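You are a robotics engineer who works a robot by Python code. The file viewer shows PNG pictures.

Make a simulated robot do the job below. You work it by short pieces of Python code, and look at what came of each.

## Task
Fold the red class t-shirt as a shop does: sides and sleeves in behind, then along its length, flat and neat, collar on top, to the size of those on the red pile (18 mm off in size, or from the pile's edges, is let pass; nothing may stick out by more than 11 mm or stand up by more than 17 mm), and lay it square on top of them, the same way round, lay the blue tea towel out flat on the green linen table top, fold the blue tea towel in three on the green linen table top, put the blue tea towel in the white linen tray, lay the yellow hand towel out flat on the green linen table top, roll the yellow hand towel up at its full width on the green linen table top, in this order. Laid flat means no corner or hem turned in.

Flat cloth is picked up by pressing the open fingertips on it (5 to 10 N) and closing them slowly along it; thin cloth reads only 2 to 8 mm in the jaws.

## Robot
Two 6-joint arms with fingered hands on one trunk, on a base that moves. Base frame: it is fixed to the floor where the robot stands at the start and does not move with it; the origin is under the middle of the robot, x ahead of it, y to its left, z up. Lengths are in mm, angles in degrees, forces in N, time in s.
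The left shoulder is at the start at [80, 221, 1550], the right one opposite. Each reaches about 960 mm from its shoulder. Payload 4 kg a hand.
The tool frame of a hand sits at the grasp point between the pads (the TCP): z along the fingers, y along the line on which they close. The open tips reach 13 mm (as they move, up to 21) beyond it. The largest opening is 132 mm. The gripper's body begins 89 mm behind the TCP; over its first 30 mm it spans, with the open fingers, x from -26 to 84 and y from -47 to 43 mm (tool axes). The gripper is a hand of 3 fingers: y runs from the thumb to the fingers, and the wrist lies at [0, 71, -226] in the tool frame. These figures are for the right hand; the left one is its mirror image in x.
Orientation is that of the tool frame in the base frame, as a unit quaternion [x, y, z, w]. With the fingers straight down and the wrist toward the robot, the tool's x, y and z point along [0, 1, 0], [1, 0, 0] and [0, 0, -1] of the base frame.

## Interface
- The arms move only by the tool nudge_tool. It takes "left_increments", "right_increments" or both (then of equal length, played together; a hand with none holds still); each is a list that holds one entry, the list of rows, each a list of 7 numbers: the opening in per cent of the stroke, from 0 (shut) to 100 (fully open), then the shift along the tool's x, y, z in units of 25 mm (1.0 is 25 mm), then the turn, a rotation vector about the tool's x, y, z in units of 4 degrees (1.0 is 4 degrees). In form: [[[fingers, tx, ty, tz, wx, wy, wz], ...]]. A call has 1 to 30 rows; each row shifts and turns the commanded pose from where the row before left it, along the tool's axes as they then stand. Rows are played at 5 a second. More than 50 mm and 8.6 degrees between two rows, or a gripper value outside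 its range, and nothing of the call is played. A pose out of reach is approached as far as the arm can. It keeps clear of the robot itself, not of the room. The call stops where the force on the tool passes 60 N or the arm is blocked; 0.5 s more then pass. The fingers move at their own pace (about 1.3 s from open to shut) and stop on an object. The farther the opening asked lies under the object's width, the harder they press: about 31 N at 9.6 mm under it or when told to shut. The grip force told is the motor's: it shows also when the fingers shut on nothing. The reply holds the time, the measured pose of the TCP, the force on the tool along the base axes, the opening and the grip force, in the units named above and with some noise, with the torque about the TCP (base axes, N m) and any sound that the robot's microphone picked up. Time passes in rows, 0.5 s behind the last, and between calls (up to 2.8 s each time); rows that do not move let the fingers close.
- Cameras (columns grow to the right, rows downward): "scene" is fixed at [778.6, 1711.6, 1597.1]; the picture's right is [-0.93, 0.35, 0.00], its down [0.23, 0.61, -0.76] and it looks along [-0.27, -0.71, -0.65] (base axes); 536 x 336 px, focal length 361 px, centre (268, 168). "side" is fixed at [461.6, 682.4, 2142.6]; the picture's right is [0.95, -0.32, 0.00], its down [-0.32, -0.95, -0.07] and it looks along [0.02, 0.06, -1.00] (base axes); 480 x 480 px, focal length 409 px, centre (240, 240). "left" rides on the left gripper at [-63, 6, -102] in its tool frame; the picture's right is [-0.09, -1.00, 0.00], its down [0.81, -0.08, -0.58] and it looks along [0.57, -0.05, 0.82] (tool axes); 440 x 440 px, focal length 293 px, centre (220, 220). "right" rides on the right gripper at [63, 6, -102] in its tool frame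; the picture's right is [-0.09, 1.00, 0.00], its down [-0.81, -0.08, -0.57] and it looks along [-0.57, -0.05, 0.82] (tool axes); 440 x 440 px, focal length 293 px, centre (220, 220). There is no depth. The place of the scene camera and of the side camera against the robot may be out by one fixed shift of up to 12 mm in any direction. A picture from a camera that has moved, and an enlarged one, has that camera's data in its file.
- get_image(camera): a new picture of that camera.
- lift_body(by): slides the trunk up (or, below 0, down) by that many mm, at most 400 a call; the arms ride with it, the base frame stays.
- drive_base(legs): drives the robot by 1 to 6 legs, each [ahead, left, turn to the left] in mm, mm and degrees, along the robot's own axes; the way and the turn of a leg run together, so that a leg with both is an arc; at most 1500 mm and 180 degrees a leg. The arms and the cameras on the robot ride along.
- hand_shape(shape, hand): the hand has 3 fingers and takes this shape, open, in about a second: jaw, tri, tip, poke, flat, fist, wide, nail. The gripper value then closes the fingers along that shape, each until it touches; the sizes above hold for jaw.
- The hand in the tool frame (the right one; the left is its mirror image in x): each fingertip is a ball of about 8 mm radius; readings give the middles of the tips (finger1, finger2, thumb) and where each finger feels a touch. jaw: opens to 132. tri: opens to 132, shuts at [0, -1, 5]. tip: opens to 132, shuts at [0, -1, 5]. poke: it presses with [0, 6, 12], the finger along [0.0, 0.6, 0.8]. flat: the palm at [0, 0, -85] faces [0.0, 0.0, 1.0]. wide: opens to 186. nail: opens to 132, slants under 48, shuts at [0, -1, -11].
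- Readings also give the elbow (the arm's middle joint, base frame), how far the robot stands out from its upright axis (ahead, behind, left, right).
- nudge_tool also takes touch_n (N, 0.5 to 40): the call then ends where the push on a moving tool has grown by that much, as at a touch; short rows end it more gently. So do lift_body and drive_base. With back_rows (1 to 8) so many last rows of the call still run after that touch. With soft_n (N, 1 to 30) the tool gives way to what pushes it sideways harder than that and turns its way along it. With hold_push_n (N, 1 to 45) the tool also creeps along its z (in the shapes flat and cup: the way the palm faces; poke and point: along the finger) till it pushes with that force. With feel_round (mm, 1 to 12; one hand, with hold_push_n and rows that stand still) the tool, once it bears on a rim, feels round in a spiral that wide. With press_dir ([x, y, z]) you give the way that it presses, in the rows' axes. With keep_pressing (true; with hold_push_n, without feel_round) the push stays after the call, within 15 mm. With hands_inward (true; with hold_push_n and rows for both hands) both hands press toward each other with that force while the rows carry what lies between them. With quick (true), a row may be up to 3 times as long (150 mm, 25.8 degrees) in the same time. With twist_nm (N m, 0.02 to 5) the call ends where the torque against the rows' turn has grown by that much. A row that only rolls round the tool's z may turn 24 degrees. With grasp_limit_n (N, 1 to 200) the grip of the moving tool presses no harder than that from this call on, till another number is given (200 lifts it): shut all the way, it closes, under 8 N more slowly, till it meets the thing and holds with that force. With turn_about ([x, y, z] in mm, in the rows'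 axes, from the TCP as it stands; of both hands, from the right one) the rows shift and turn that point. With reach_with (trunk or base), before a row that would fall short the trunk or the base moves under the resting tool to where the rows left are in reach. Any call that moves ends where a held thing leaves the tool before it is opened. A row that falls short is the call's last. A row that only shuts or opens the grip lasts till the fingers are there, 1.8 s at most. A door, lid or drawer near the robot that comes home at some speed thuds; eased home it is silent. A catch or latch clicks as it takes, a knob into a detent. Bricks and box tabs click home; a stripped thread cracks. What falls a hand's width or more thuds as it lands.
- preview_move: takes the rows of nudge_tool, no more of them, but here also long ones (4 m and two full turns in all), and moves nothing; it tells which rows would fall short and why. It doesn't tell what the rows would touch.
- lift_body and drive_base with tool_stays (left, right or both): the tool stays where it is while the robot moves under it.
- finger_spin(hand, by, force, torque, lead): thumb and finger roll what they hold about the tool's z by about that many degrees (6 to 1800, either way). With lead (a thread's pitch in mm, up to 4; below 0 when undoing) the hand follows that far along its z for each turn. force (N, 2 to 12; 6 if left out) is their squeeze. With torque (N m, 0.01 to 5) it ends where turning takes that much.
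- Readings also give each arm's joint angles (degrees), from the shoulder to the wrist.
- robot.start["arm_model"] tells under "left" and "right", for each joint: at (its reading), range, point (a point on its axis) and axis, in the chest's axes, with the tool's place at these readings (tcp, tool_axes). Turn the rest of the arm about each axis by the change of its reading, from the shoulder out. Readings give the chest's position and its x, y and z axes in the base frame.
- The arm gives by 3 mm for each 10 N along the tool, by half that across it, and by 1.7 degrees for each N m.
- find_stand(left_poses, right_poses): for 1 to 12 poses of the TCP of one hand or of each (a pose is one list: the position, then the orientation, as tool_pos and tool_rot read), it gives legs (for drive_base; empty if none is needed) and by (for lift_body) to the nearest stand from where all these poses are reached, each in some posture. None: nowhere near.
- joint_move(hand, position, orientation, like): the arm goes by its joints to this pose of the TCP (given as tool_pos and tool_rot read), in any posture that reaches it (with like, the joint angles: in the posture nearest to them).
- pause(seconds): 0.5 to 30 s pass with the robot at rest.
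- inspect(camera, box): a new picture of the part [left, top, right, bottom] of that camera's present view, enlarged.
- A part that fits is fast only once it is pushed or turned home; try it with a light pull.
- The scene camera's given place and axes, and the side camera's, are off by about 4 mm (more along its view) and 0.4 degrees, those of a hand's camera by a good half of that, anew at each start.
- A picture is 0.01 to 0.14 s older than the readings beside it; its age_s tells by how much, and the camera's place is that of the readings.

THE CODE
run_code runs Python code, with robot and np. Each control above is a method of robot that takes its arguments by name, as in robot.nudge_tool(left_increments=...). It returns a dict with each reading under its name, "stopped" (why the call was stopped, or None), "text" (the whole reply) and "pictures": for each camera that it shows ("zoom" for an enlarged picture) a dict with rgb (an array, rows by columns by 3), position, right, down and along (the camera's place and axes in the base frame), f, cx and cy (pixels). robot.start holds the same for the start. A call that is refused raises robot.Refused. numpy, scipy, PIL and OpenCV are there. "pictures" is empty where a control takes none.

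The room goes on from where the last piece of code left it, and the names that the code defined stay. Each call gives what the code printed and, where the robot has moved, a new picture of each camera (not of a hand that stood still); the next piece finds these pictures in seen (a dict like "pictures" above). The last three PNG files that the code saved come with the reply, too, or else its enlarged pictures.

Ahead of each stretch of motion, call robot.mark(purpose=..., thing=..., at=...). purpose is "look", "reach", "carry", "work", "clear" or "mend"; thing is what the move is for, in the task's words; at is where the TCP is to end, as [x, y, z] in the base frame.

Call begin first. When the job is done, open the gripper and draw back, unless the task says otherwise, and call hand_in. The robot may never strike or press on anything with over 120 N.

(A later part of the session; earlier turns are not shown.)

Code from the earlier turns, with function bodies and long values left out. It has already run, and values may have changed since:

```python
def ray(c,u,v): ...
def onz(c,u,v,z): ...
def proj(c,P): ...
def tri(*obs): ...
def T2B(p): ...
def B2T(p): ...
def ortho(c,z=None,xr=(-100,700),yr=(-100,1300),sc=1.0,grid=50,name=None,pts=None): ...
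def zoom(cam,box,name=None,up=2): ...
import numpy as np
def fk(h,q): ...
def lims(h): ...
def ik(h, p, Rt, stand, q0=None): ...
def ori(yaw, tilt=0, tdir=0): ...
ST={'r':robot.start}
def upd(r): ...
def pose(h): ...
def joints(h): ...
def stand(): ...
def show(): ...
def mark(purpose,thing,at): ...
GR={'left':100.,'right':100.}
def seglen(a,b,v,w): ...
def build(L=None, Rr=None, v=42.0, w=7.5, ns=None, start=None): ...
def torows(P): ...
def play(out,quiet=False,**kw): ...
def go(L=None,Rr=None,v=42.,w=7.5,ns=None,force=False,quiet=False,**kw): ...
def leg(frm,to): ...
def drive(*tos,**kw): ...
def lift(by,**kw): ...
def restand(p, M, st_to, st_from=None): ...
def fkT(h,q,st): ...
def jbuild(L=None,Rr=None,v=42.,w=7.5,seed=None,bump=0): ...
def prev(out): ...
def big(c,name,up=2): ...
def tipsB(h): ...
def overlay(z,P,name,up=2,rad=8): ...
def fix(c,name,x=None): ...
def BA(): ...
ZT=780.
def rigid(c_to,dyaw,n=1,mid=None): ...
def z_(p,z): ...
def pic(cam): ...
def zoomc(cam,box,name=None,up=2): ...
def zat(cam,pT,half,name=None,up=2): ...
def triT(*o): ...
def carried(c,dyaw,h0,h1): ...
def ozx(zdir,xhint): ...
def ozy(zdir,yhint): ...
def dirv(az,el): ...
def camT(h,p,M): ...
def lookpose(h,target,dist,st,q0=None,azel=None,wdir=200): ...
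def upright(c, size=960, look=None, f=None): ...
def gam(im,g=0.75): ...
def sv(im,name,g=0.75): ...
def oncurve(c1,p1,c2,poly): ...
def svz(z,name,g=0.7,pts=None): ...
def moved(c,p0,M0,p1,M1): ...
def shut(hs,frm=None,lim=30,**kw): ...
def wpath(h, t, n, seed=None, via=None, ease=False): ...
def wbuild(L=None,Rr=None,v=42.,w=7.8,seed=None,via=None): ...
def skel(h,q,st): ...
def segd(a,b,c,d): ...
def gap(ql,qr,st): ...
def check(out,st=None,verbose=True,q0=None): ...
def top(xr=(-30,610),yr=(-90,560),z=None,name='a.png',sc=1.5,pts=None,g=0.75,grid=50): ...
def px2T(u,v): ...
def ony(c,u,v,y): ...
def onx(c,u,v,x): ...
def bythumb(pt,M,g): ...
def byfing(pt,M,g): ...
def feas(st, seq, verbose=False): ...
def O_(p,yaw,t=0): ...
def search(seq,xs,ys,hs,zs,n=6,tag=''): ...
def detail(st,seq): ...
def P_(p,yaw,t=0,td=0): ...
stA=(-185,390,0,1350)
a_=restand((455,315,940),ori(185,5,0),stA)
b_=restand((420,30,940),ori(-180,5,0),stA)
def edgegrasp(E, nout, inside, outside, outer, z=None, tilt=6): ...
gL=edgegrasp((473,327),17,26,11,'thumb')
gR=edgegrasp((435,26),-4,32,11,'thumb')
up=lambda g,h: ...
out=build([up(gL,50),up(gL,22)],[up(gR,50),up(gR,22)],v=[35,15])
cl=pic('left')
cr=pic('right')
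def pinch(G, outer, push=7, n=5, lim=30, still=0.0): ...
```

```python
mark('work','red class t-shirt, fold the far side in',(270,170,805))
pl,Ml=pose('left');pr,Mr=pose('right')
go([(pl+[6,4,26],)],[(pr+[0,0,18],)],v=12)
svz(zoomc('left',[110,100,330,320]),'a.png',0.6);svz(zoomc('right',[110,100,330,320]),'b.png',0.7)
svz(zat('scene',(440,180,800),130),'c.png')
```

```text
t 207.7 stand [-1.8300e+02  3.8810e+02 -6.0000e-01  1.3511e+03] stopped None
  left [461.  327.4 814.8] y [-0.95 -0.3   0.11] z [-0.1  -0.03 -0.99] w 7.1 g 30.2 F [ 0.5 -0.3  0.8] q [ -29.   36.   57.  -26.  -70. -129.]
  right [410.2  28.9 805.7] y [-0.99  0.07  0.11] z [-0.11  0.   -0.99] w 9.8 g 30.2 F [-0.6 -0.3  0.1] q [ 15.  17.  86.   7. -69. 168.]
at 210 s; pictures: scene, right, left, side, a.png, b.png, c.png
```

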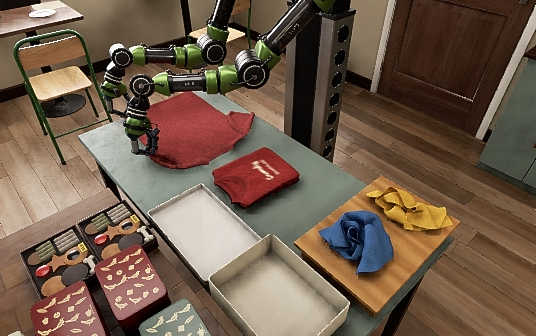

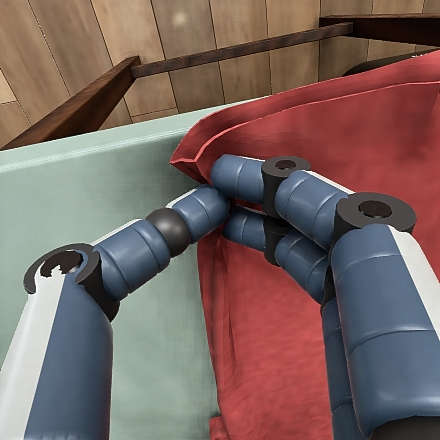

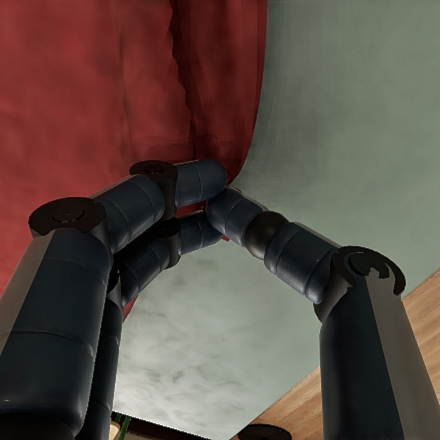

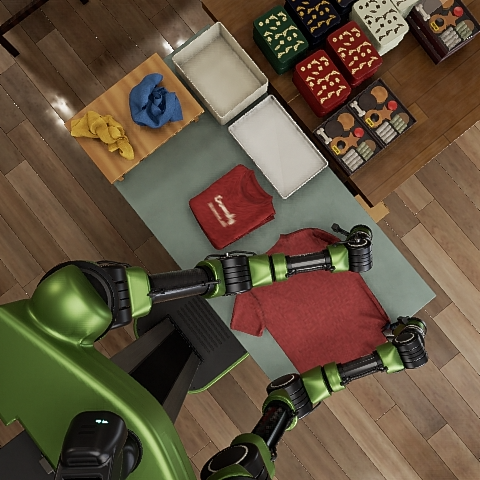

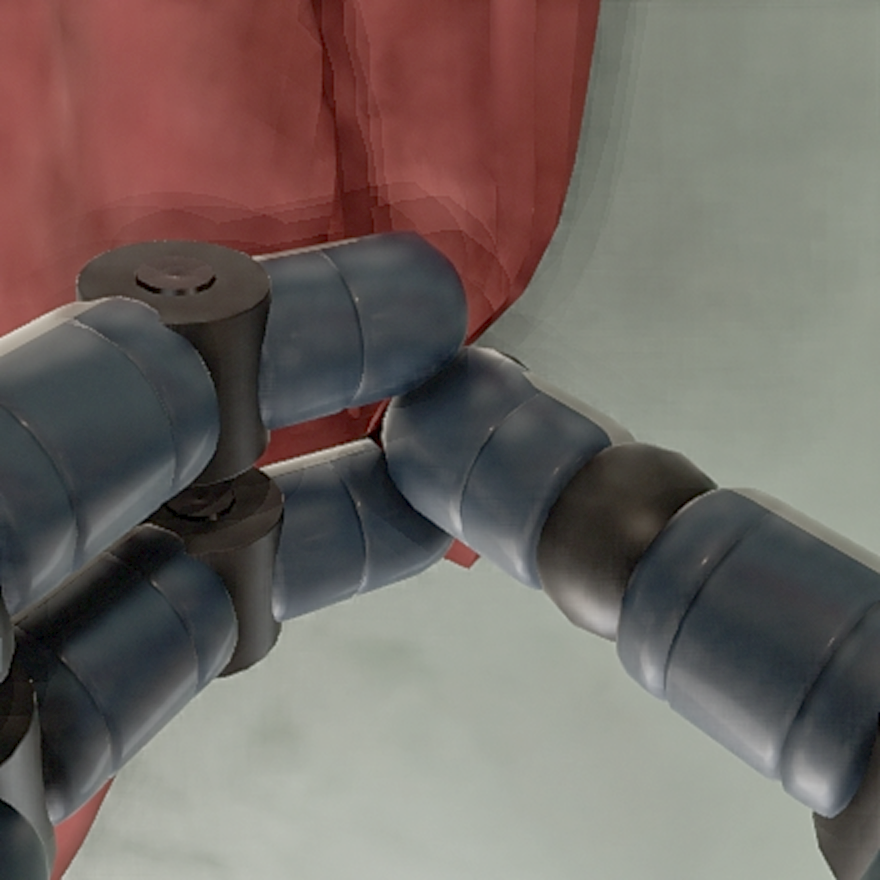

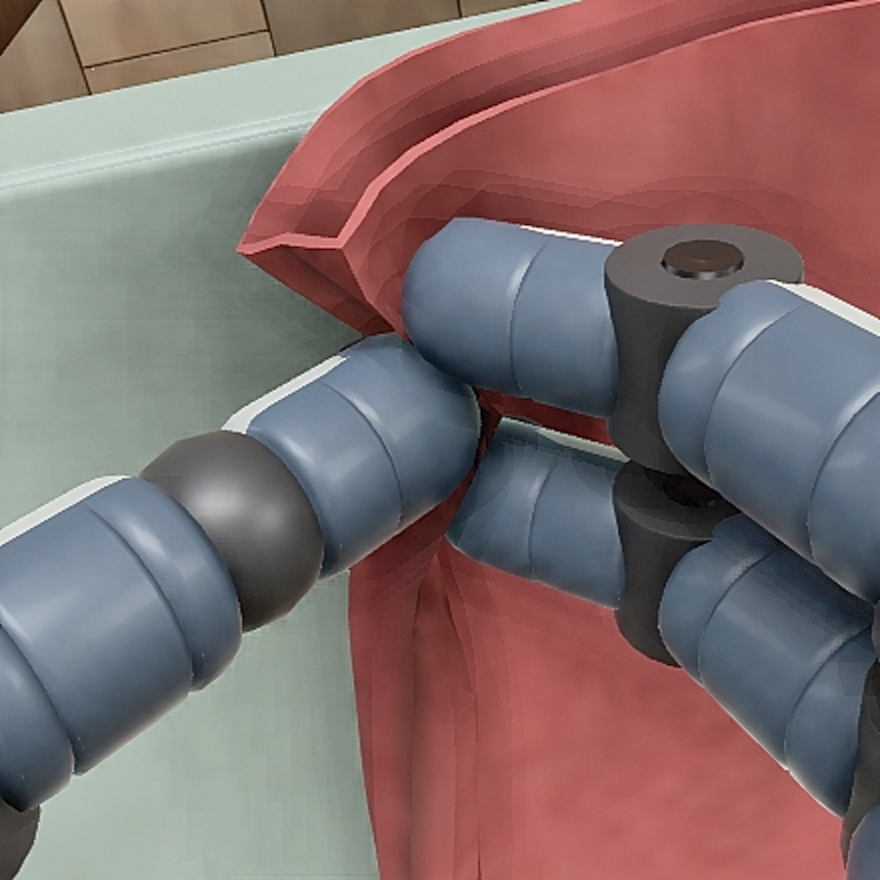

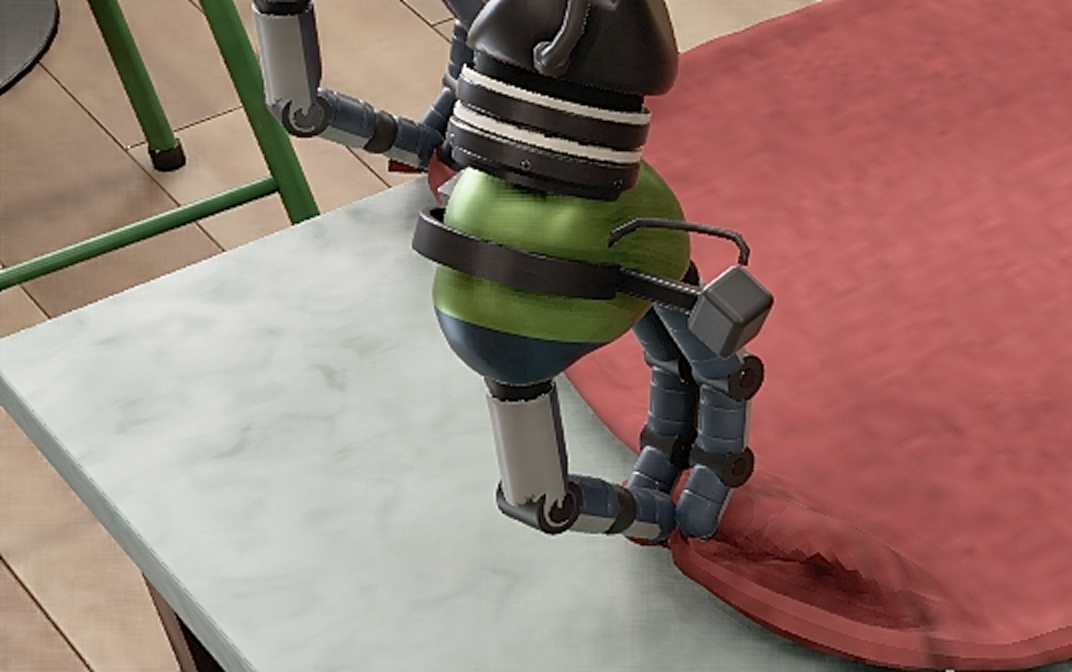

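```python
def fing_at(pf,yaw,tilt):
    M=ori(yaw,tilt,yaw+180);return (np.array(pf,float)-M@np.array([0,6,13.]),M)
WL=[];WR=[]
for th,yl,tl in [(28,203,0),(55,195,6),(85,180,14),(115,162,22),(145,148,27),(168,141,28)]:
    c_,s_=np.cos(np.radians(th)),np.sin(np.radians(th));k=3*th/180
    WL.append(fing_at((366+(129-k)*c_,344,786+124*s_*0.95+4*th/180),yl,tl))
    WR.append(fing_at((360+(42-k)*c_,27,786+38*s_+3*th/180),178+th/30,tl))
out=build(None and 0 or WL,WR,v=24,w=6)
if check(out): play(out)
svz(zat('scene',(330,200,800),190),'c.png')
top(xr=(100,500),yr=(-50,520),sc=1.8)
```

```text
left rows 18 err (12.1, 18) margin (0, 17, [-38.0, -17.0, 119.0, -8.0, -35.0, -172.0]) jump 8 qend [ -39.  -19.  116.   -8.  -30. -172.]
right rows 18 err (0, 0) margin (4, 0, [15.0, 17.0, 85.0, 7.0, -69.0, 168.0]) jump 4 qend [ 29. -13. 109.  48. -43. 127.]
gap (182, 1, 1, 1)
at 214 s; pictures: c.png, a.png
```

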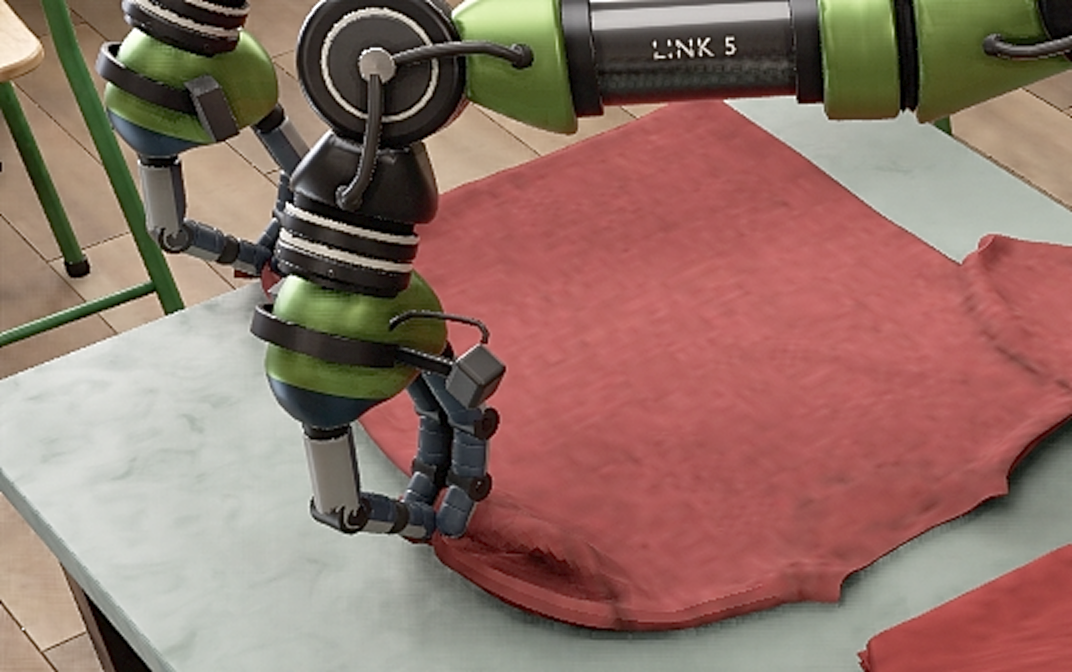

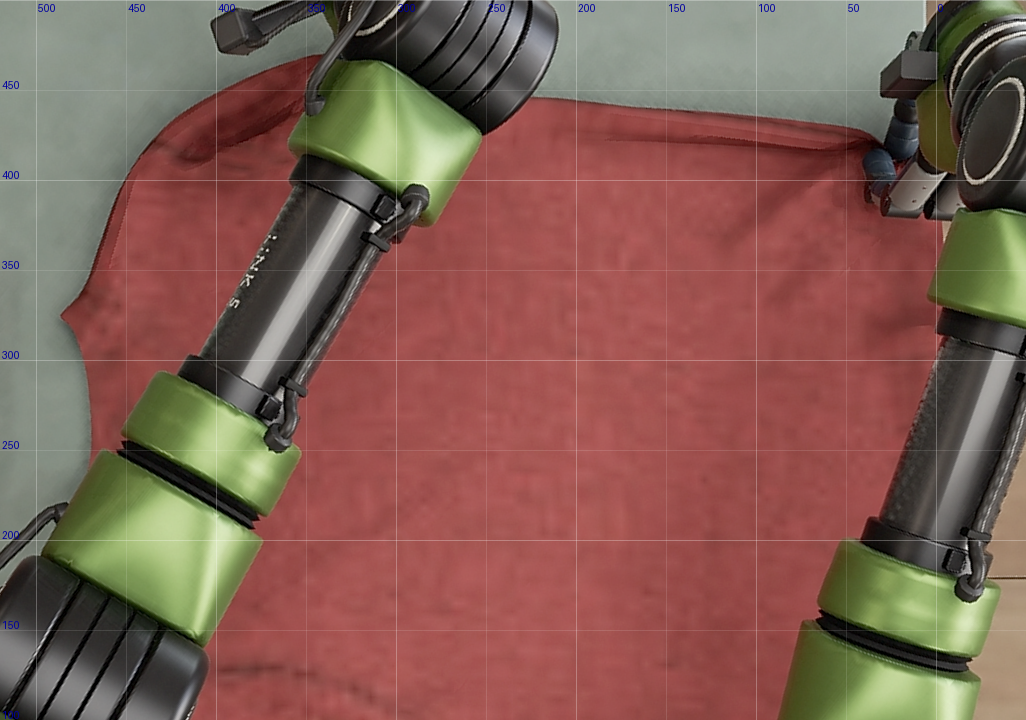

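```python
WL=[];WR=[]
for th,yl,tl in [(28,203,0),(55,196,6),(85,184,14),(115,170,22),(145,160,27),(168,155,28)]:
    c_,s_=np.cos(np.radians(th)),np.sin(np.radians(th));k=3*th/180
    WL.append(fing_at((366+(129-k)*c_,344,786+124*s_*0.95+4*th/180),yl,tl))
    WR.append(fing_at((360+(42-k)*c_,27,786+38*s_+3*th/180),178+th/30,tl))
out=build(WL,WR,v=24,w=6)
if check(out):
    play(out)
    svz(zat('scene',(330,200,800),190),'c.png')
    top(xr=(100,500),yr=(-50,520),sc=1.8)
```

```text
left rows 17 err (0, 0) margin (24, 12, [-41.0, -1.0, 117.0, -32.0, -62.0, -148.0]) jump 8 qend [ -45.  -18.  116.  -33.  -36. -144.]
right rows 17 err (0, 0) margin (4, 0, [15.0, 17.0, 85.0, 7.0, -69.0, 168.0]) jump 4 qend [ 29. -13. 109.  48. -43. 127.]
gap (182, 1, 1, 1)
t 219.4 stand [-1.8300e+02  3.8810e+02 -6.0000e-01  1.3505e+03] stopped None
  left [242.1 341.6 828.9] y [-0.8   0.37 -0.47] z [ 0.43 -0.2  -0.88] w 5.9 g 30.4 F [-0.2  0.8 -0.3] q [ -45.  -17.  116.  -33.  -36. -144.]
  right [320.8  25.8 811.1] y [-0.88 -0.06 -0.48] z [ 0.48  0.03 -0.88] w 9.8 g 30.2 F [0.4 0.7 1.1] q [ 29. -13. 109.  49. -43. 127.]
at 220 s; pictures: scene, right, left, side, c.png, a.png
```

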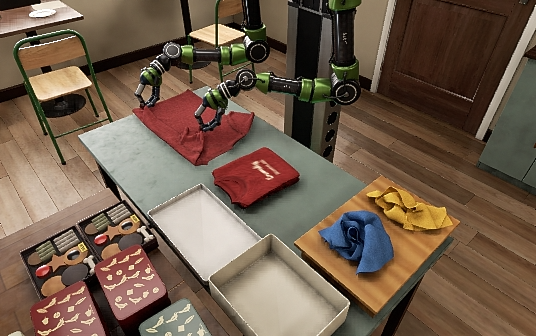

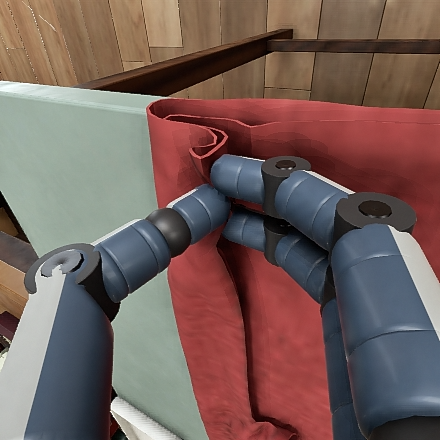

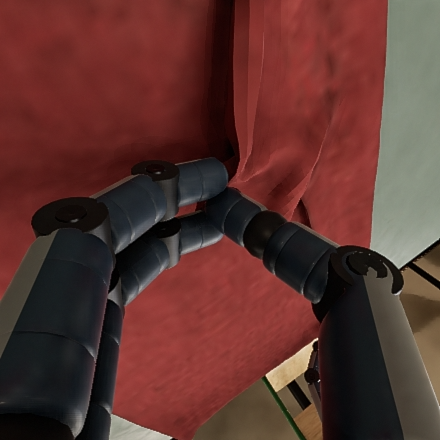

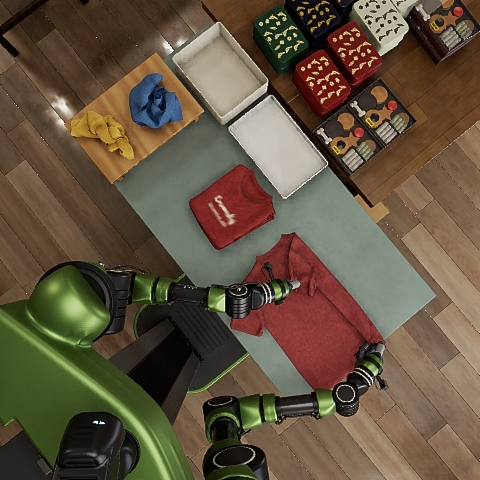

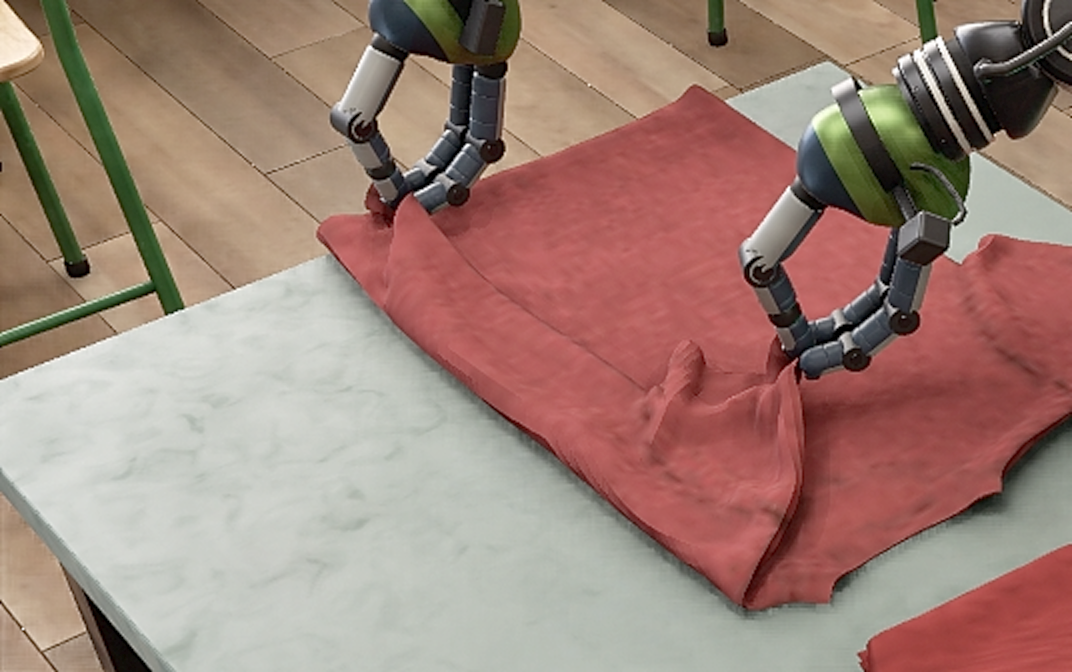

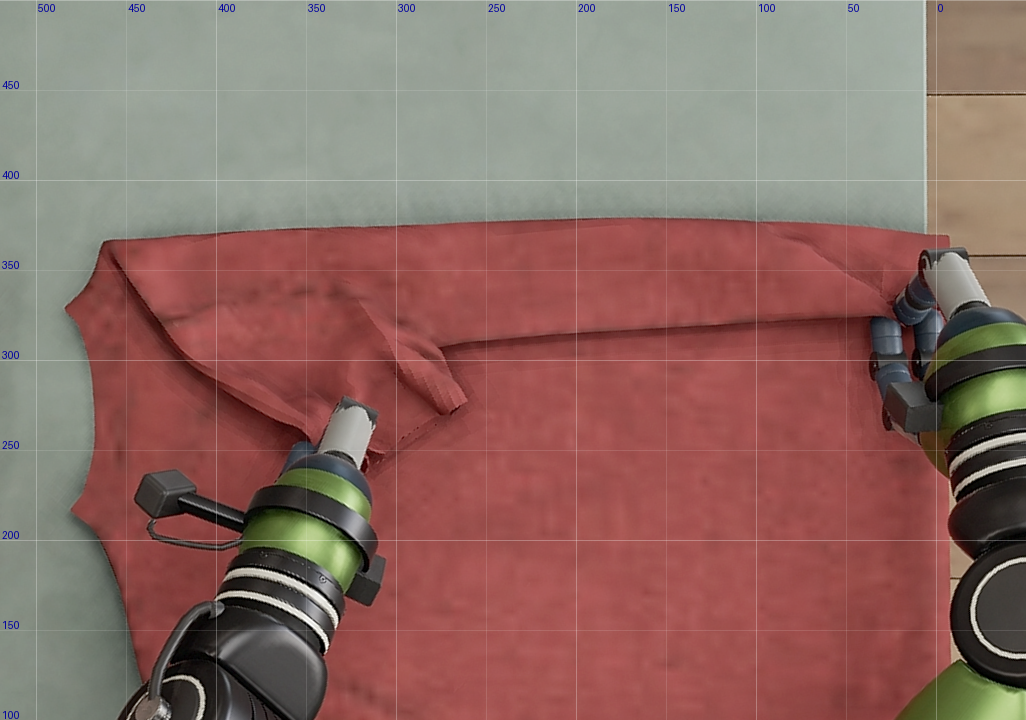

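```python
pl,Ml=pose('left');pr,Mr=pose('right')
go([(pl+[-22,3,-8],)],[(pr+[-25,-5,-2],)],v=9)
top(xr=(100,500),yr=(-50,520),sc=1.8)
```

```text
t 222.2 stand [-1.8300e+02  3.8810e+02 -6.0000e-01  1.3505e+03] stopped None
  left [220.8 346.7 820.4] y [-0.8   0.37 -0.47] z [ 0.43 -0.2  -0.88] w 5.9 g 30.2 F [-0.3 -0.3 -0.9] q [ -48.  -20.  116.  -38.  -36. -138.]
  right [295.1  20.2 809.6] y [-0.88 -0.05 -0.48] z [ 0.47  0.03 -0.88] w 9.8 g 29.8 F [ 0.5 -0.2 -0.2] q [ 33. -16. 111.  52. -45. 122.]
at 222 s; pictures: scene, right, left, side, a.png
```

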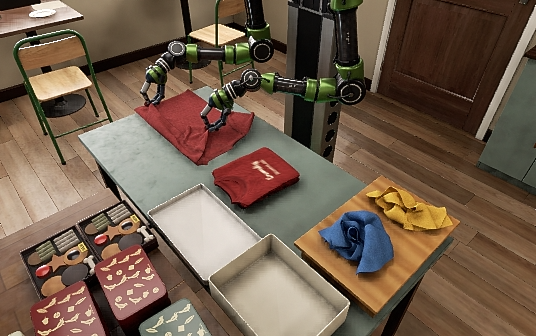

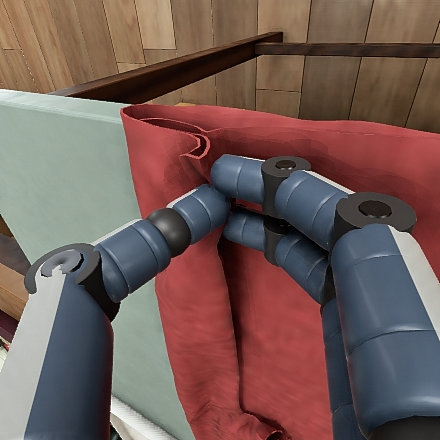

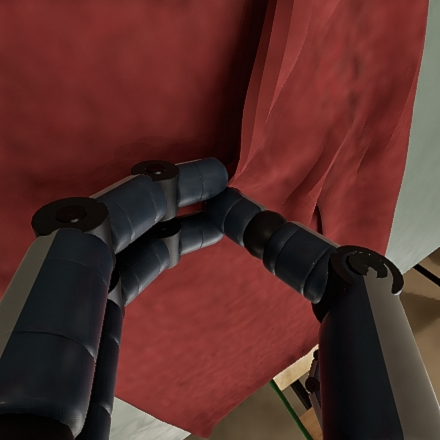

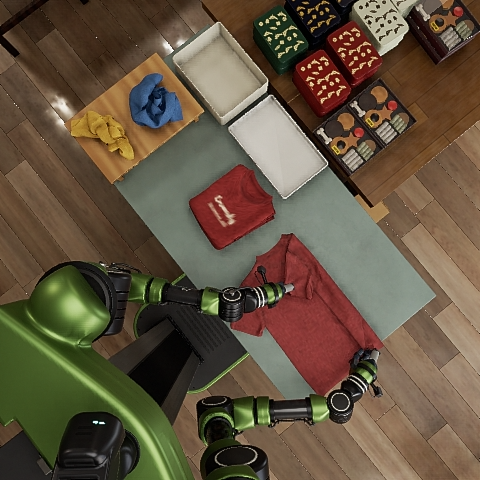

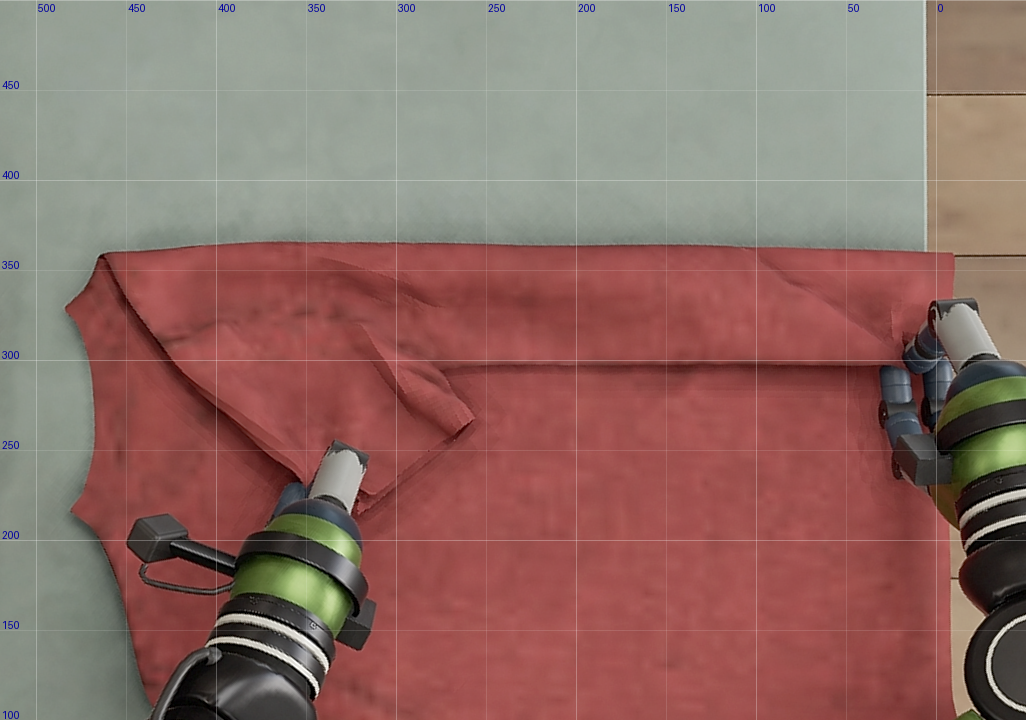

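```python
def release(hs,dz,lead,upz=45,g=16,keep='thumb'):
    W={}
    for h in hs:
        p,M=pose(h);y=M[:,1].copy()*(1 if keep=='thumb' else -1);y[2]=0;y/=np.linalg.norm(y)
        p1=p+[0,0,dz[h]];p2=p1+y*(g*1.32/2)*0.9+[0,0,g*.66*abs(M[2,1])]
        W[h]=[(p1,None,0),(p2,None,g),(p2,None,g),(p2+y*lead+[0,0,3],None,g),(p2+y*(lead+10)+[0,0,upz],None,g)]
    return go(W.get('left'),W.get('right'),v=[10,10,10,10,25],ns=[1,4,1,0,0])
mark('clear','red class t-shirt',(240,180,860))
release(['left','right'],{'left':-10,'right':-2},15)
top(xr=(-20,420),yr=(-50,520),sc=1.8);svz(zat('scene',(300,220,800),180),'c.png')
```

```text
t 224.9 stand [-1.8300e+02  3.8810e+02 -6.0000e-01  1.3509e+03] stopped None
  left [188.2 359.5 859.5] y [-0.8   0.37 -0.47] z [ 0.43 -0.2  -0.88] w 20.1 g 0.1 F [-0.1 -0.1 -0.3] q [ -52.  -24.  126.  -39.  -43. -139.]
  right [260.1  17.7 855.2] y [-0.88 -0.05 -0.48] z [ 0.48  0.03 -0.88] w 22.7 g 0.0 F [-0.4  0.3 -0.3] q [ 38. -20. 122.  51. -53. 125.]
at 225 s; pictures: scene, right, left, side, a.png, c.png
```

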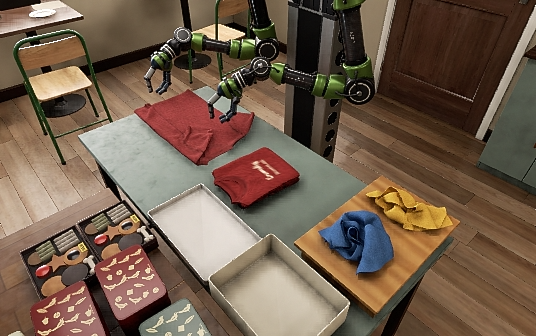

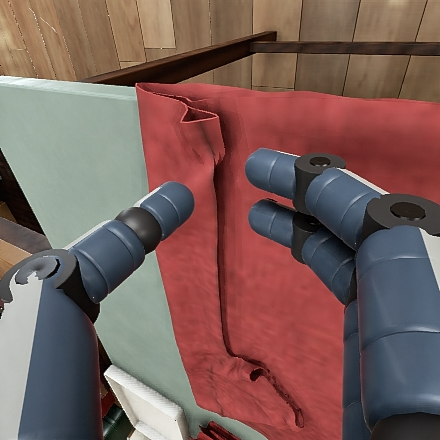

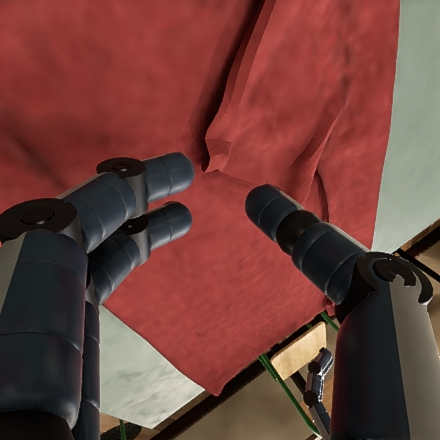

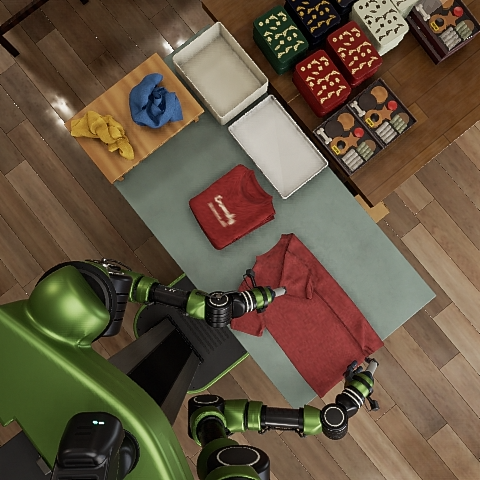

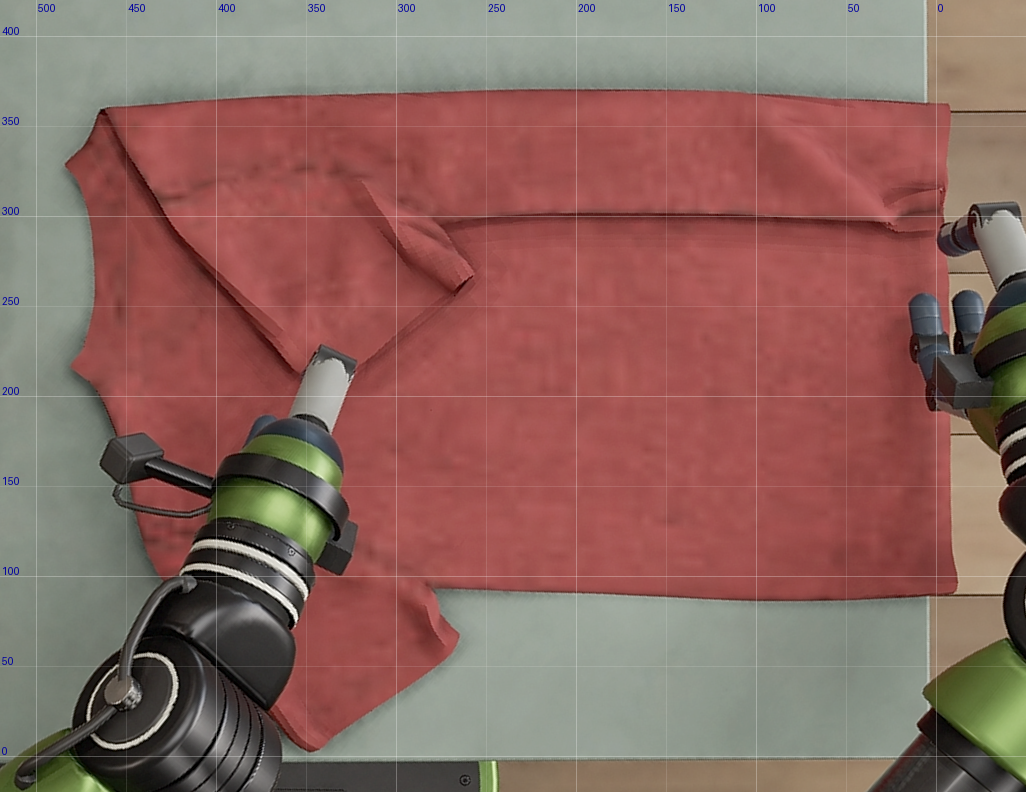

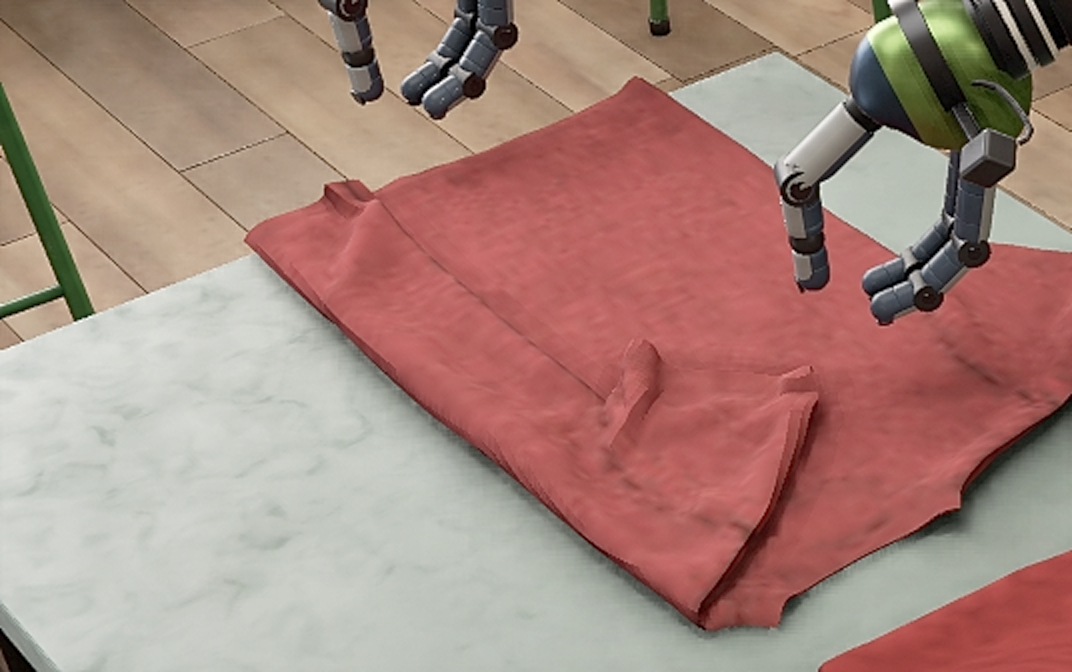

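```python
gL=edgegrasp((24,369),157,26,12,'fing');gR=edgegrasp((88,27),180,30,12,'fing')
def thumb_at(pt,yaw,tilt):
    M=ori(yaw,tilt,yaw);return (np.array(pt,float)-M@np.array([0,-6,12.]),M)
WLb=[];WRb=[]
for th,yl,tl in [(12,158,-4),(30,161,0),(55,168,5),(85,180,10),(115,192,15),(145,202,18),(170,207,18)]:
    c_,s_=np.cos(np.radians(th)),np.sin(np.radians(th));f=th/180
    WLb.append(thumb_at((172-(128+6*f)*c_,360-10*f,786+118*s_+7*f),yl,tl))
    WRb.append(thumb_at((169-(52+12*f)*c_,27-6*f,786+42*s_+3*f),180+th/40,tl))
print(WLb[-1][0],WRb[-1][0])
for st in [(-335,388,0,1350),(-400,388,0,1350),(-400,330,0,1350),(-400,388,0,1400)]:
    print(st);detail(st,[(gL[:2],gR[:2])]+list(zip(WLb,WRb))[1::2]+[(WLb[-1],WRb[-1])])
```

```text
[301.85561818 349.64842117 826.36837624] [229.37851703  21.18525455 809.39333696]
(-335, 388, 0, 1350)
[('l', 62.8, [-30, -19, 117, 13, -51, 172]), ('r', 74.8, [10, -19, 117, -15, -49, -172])] 204
[('l', 80.3, [-28, -10, 122, 12, -69, 172]), ('r', 81.6, [9, -12, 117, -13, -62, -172])] 192
[('l', 129.3, [-27, 15, 108, 1, -92, 172]), ('r', 89.9, [10, 3, 108, -10, -79, -172])] 195
[('l', 159.2, [-13, 64, 2, 29, -53, 172]), ('r', 90.9, [10, 17, 88, -9, -81, -172])] 251
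[('l', 153.0, [-12, 59, 2, 35, -41, 172]), ('r', 90.6, [10, 19, 82, -10, -78, -172])] 259
(-400, 388, 0, 1350)
[('l', 50.2, [-28, -10, 110, 11, -54, 172]), ('r', 71.0, [10, -8, 108, -13, -52, -172])] 203
[('l', 67.5, [-27, -1, 113, 9, -71, 172]), ('r', 77.2, [10, -1, 107, -11, -63, -172])] 191
[('l', 118.8, [-24, 23, 96, 3, -87, 172]), ('r', 84.1, [10, 13, 95, -8, -77, -172])] 201
[('l', 141.5, [-12, 65, 2, 30, -46, 172]), ('r', 84.2, [9, 28, 70, -9, -76, -172])] 252
[('l', 140.8, [-11, 60, 2, 36, -34, 172]), ('r', 83.5, [9, 31, 63, -11, -72, -172])] 258
(-400, 330, 0, 1350)
[('l', 28.3, [-23, -13, 115, 9, -55, 172]), ('r', 48.1, [4, -9, 111, -10, -54, -172])] 219
[('l', 45.8, [-21, -4, 118, 8, -73, 172]), ('r', 54.7, [4, -2, 109, -9, -65, -172])] 208
[('l', 99.8, [-18, 20, 101, 2, -89, 172]), ('r', 63.0, [5, 12, 98, -7, -79, -172])] 213
[('l', 132.4, [-8, 65, 2, 26, -50, 172]), ('r', 65.7, [5, 26, 74, -8, -78, -172])] 258
[('l', 131.2, [-7, 61, 2, 32, -38, 172]), ('r', 65.8, [4, 28, 68, -9, -74, -172])] 264
(-400, 388, 0, 1400)
[('l', 46.7, [-28, -10, 102, 11, -45, 172]), ('r', 66.7, [10, -8, 100, -14, -44, -172])] 204
[('l', 63.7, [-26, -2, 107, 11, -63, 172]), ('r', 72.9, [9, -2, 99, -13, -55, -172])] 192
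[('l', 116.4, [-21, 20, 90, 8, -78, 172]), ('r', 80.0, [9, 12, 88, -11, -69, -172])] 204
[('l', 131.5, [-12, 61, 2, 32, -38, 172]), ('r', 79.3, [9, 29, 60, -12, -67, -172])] 246
[('l', 131.6, [-12, 56, 2, 39, -26, 172]), ('r', 77.6, [8, 34, 49, -13, -62, -172])] 252
at 225 s; pictures: none, as the robot has not moved
```

```python
def detail(st,seq,q0=None,pr=True):
    q=dict(q0 or {h:joints(h) for h in('left','right')});E=0;Mg=999;G=999
    for pl_,pr_ in seq:
        o=[]
        for h,t in(('left',pl_),('right',pr_)):
            if t is not None:
                q[h],e,m=ik(h,t[0],t[1],st,q[h]);E=max(E,e);Mg=min(Mg,m)
            else: e=0
            o.append((h[0],float(e),q[h].round().astype(int).tolist()))
        g=gap(q['left'],q['right'],st)[0];G=min(G,g)
        if pr: print(o,g)
    return float(E),round(Mg),G
seq=[(gL[:2],gR[:2])]+list(zip(WLb,WRb))[1::2]+[(WLb[-1],WRb[-1])]
for st in [(-335,388,0,1350),(-380,410,0,1350)]:
    print(st);detail(st,seq)
```

```text
(-335, 388, 0, 1350)
[('l', 0.0, [-46, -15, 117, -19, -60, -154]), ('r', 0.0, [28, -14, 116, 23, -62, 148])] 194
[('l', 0.0, [-43, -6, 121, -15, -78, -158]), ('r', 0.0, [25, -7, 115, 17, -72, 154])] 199
[('l', 0.0, [-33, 17, 105, -16, -96, -152]), ('r', 0.0, [20, 6, 106, 11, -84, 159])] 217
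[('l', 0.0, [-25, 36, 67, -16, -88, -134]), ('r', 0.0, [17, 18, 87, 7, -85, 160])] 228
[('l', 0.0, [-25, 40, 52, -17, -79, -127]), ('r', 0.0, [16, 20, 82, 8, -82, 160])] 227
(-380, 410, 0, 1350)
[('l', 0.0, [-43, -8, 110, -16, -59, -157]), ('r', 0.0, [28, -6, 109, 22, -62, 149])] 196
[('l', 0.0, [-41, 2, 113, -14, -77, -160]), ('r', 0.0, [25, 1, 107, 17, -72, 154])] 199
[('l', 0.0, [-33, 24, 95, -16, -93, -152]), ('r', 0.0, [21, 13, 97, 11, -82, 158])] 215
[('l', 0.0, [-25, 46, 48, -16, -80, -132]), ('r', 0.0, [18, 26, 75, 8, -81, 159])] 227
[('l', 1.2, [-25, 61, 12, -20, -60, -120]), ('r', 0.0, [17, 28, 69, 8, -77, 158])] 227
at 225 s; pictures: none, as the robot has not moved
```

```python
mark('reach','red class t-shirt, near sleeve and hem corner',(55,195,795))
drive((-335,390,0))
out=build([up(gL,45),up(gL,20)],[up(gR,45),up(gR,20)],v=[35,14])
if check(out):
    play(out,quiet=True)
    cl=pic('left');svz(cl,'a.png',0.7,[(24,369,784),(3,347,784),(60,397,784)])
    cr=pic('right');svz(cr,'b.png',0.7,[(88,27,783),(87,60,783),(89,5,783)])
```

```text
t 226.8 stand [-3.3570e+02  3.9120e+02  1.0000e-01  1.3506e+03] stopped None
  left [ 35.9 365.4 860.1] y [-0.8   0.36 -0.47] z [ 0.43 -0.2  -0.88] w 20.1 g 0.2 F [ 0.   0.1 -0.3] q [ -52.  -24.  126.  -39.  -43. -139.]
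  right [110.6  24.  856.7] y [-0.88 -0.06 -0.48] z [ 0.48  0.03 -0.88] w 22.7 g 0.1 F [ 0.1 -0.   0.3] q [ 38. -20. 122.  51. -53. 126.]
left rows 6 err (0, 0) margin (16, 4, [-46.0, -13.0, 123.0, -18.0, -67.0, -156.0]) jump 7 qend [ -46.  -14.  119.  -18.  -63. -155.]
right rows 6 err (0, 0) margin (21, 4, [29.0, -12.0, 122.0, 22.0, -69.0, 151.0]) jump 9 qend [ 29. -13. 118.  22. -65. 149.]
gap (181, 1, 0, 1)
at 229 s; pictures: scene, right, left, side, a.png, b.png
```

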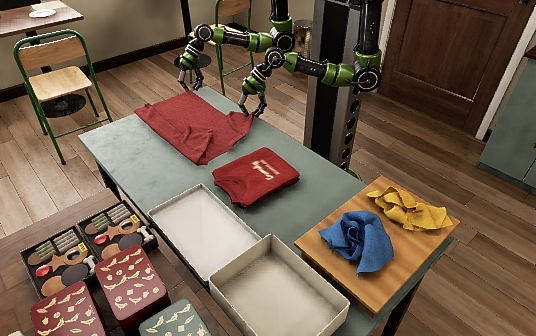

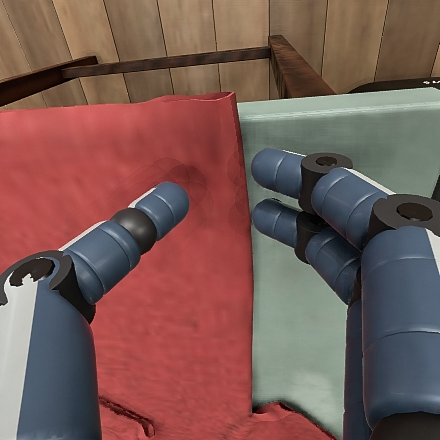

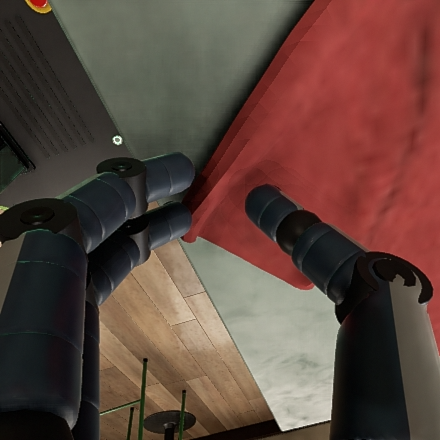

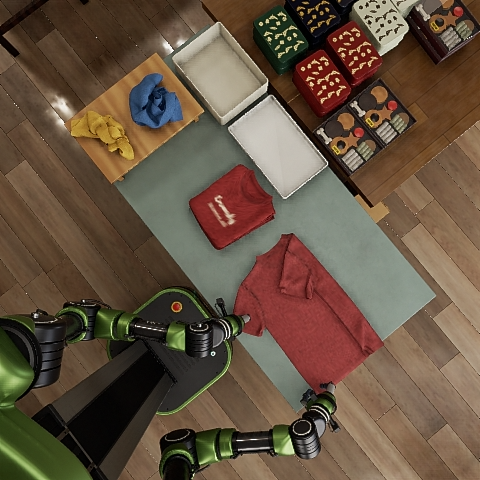

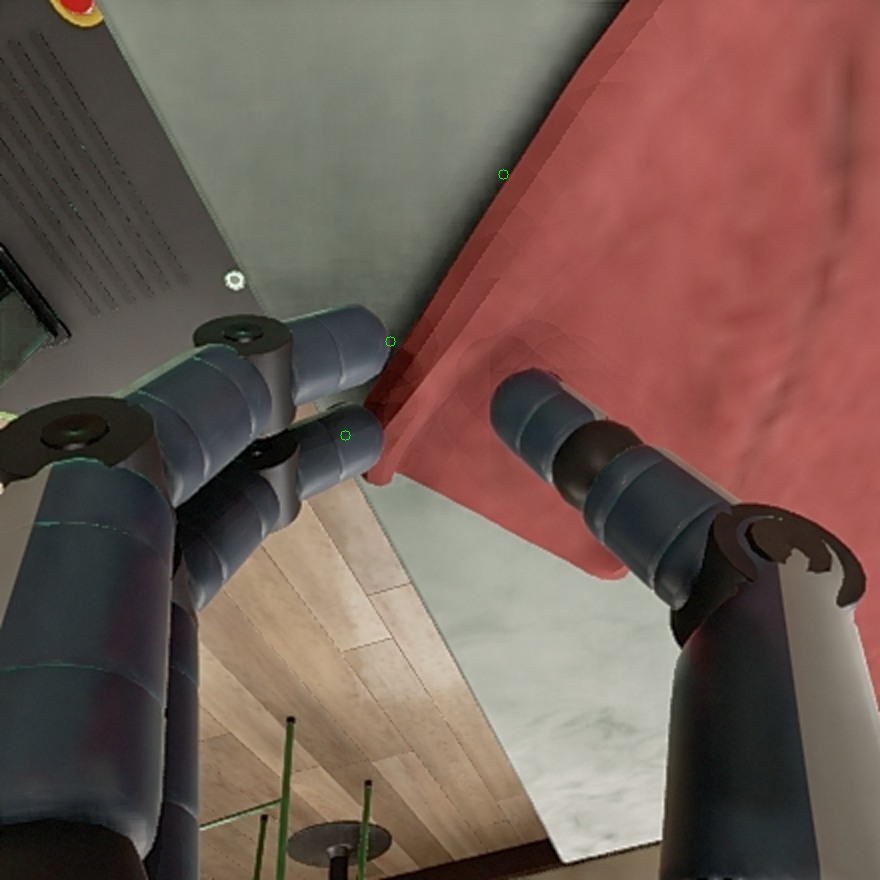

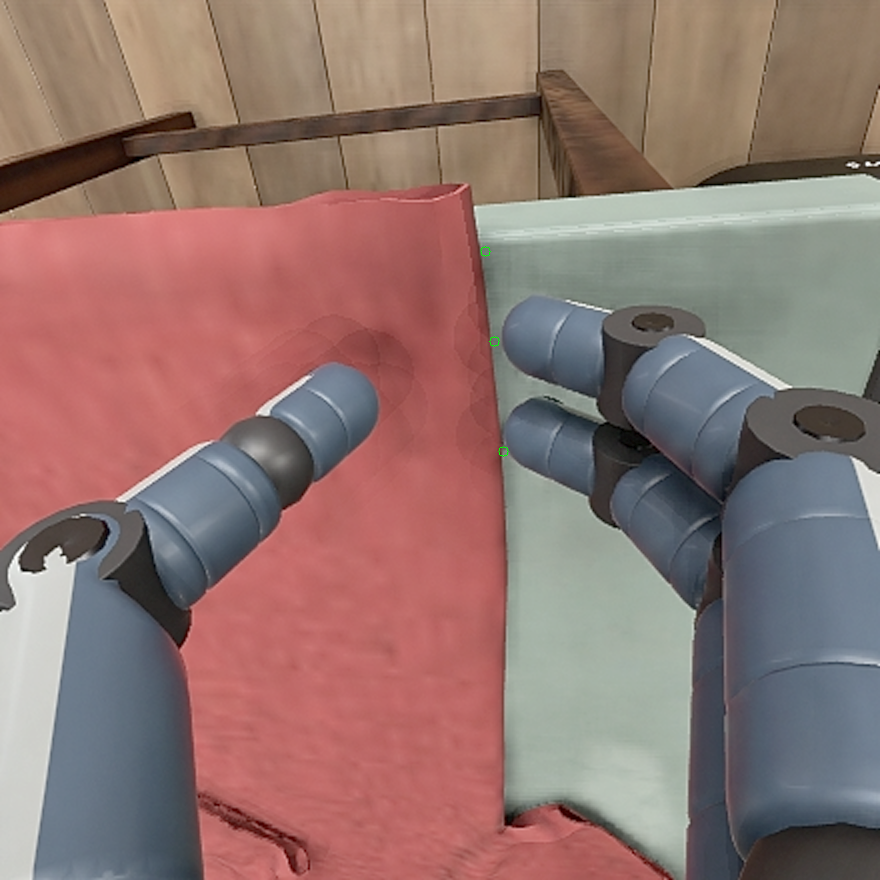

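```python
r=pinch({'left':gL,'right':gR},'fing',lim=16)
mark('work','red class t-shirt, fold the near side in',(275,185,810))
go(WLb[:1],WRb[:1],v=14)
```

```text
t 232.4 stand [-3.3570e+02  3.9120e+02  1.0000e-01  1.3499e+03] stopped None
  left [ 38.9 363.6 793. ] y [-0.92  0.39 -0.1 ] z [ 0.09 -0.04 -0.99] w 6.0 g 16.1 F [-1.9  1.1  6.6] q [ -45.  -13.  114.  -18.  -59. -155.]
  right [111.   27.2 791.6] y [-0.99  0.   -0.11] z [ 0.11 -0.   -0.99] w 8.5 g 15.9 F [-3.5  0.8  6.8] q [ 27. -11. 113.  22. -61. 149.]
left [[-12.2, 7.3, 2.8], [11.6, 8.0, 3.3], [0.4, -4.0, 0.3]] [[-11.2, 4.0, 10.3], [10.9, 5.6, 12.8], None]
right [[11.4, 6.7, 2.4], [-12.6, 7.2, 3.4], [0.2, -5.3, 0.2]] [[9.8, 5.3, 11.5], [-12.0, 3.9, 10.5], None]
t 233.6 stand [-3.3560e+02  3.9120e+02  1.0000e-01  1.3503e+03] stopped None
  left [ 43.6 361.3 817.3] y [-0.92  0.38 -0.07] z [ 0.07 -0.03 -1.  ] w 5.1 g 15.9 F [-0.4  0.4 -0.2] q [ -45.  -11.  118.  -17.  -66. -156.]
  right [111.6  26.2 803.6] y [-1.   -0.01 -0.07] z [ 0.07  0.   -1.  ] w 7.4 g 15.9 F [-0.4 -0.1  0.4] q [ 27. -10. 114.  21. -66. 150.]
at 234 s; pictures: scene, right, left, side
```

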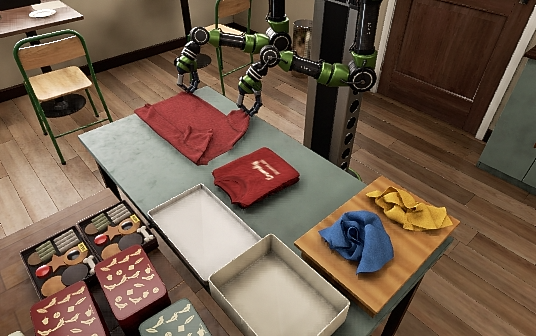

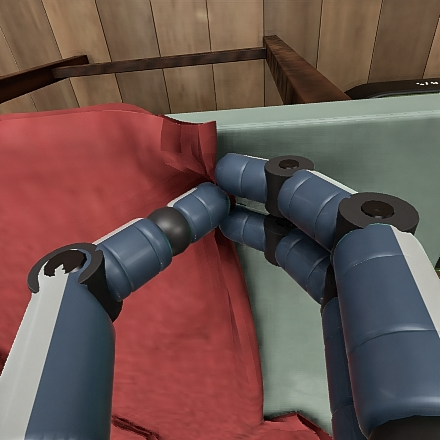

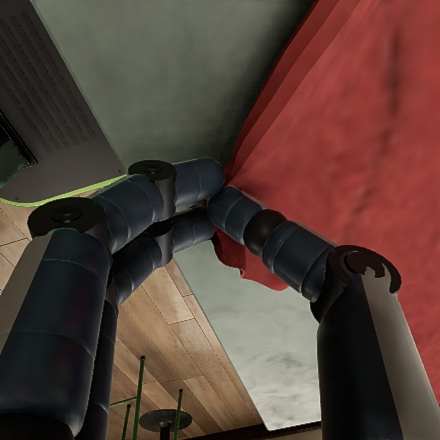

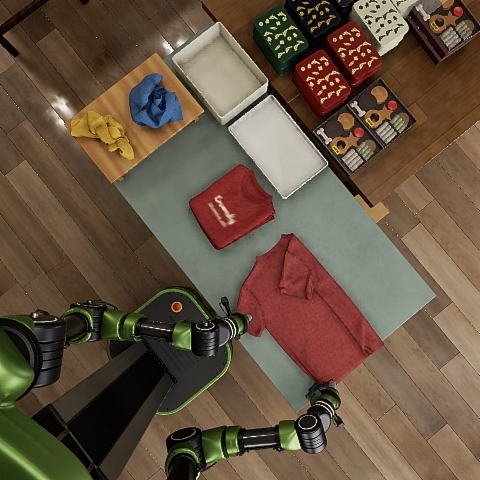

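```python
go(WLb[1:],WRb[1:],v=24,w=6)
svz(zat('scene',(270,220,800),190),'c.png')
top(xr=(60,440),yr=(-50,520),sc=1.8)
```

```text
t 237.7 stand [-3.3560e+02  3.9120e+02  1.0000e-01  1.3511e+03] stopped None
  left [300.9 349.8 827.3] y [-0.85 -0.43  0.3 ] z [-0.27 -0.14 -0.95] w 4.7 g 16.3 F [0.1 0.3 0.3] q [ -25.   40.   53.  -18.  -79. -127.]
  right [227.5  21.  808.9] y [-0.95 -0.07  0.31] z [-0.31 -0.02 -0.95] w 7.4 g 16.3 F [-0.7  0.3 -0.1] q [ 17.  20.  82.   8. -82. 159.]
at 238 s; pictures: scene, right, left, side, c.png, a.png
```

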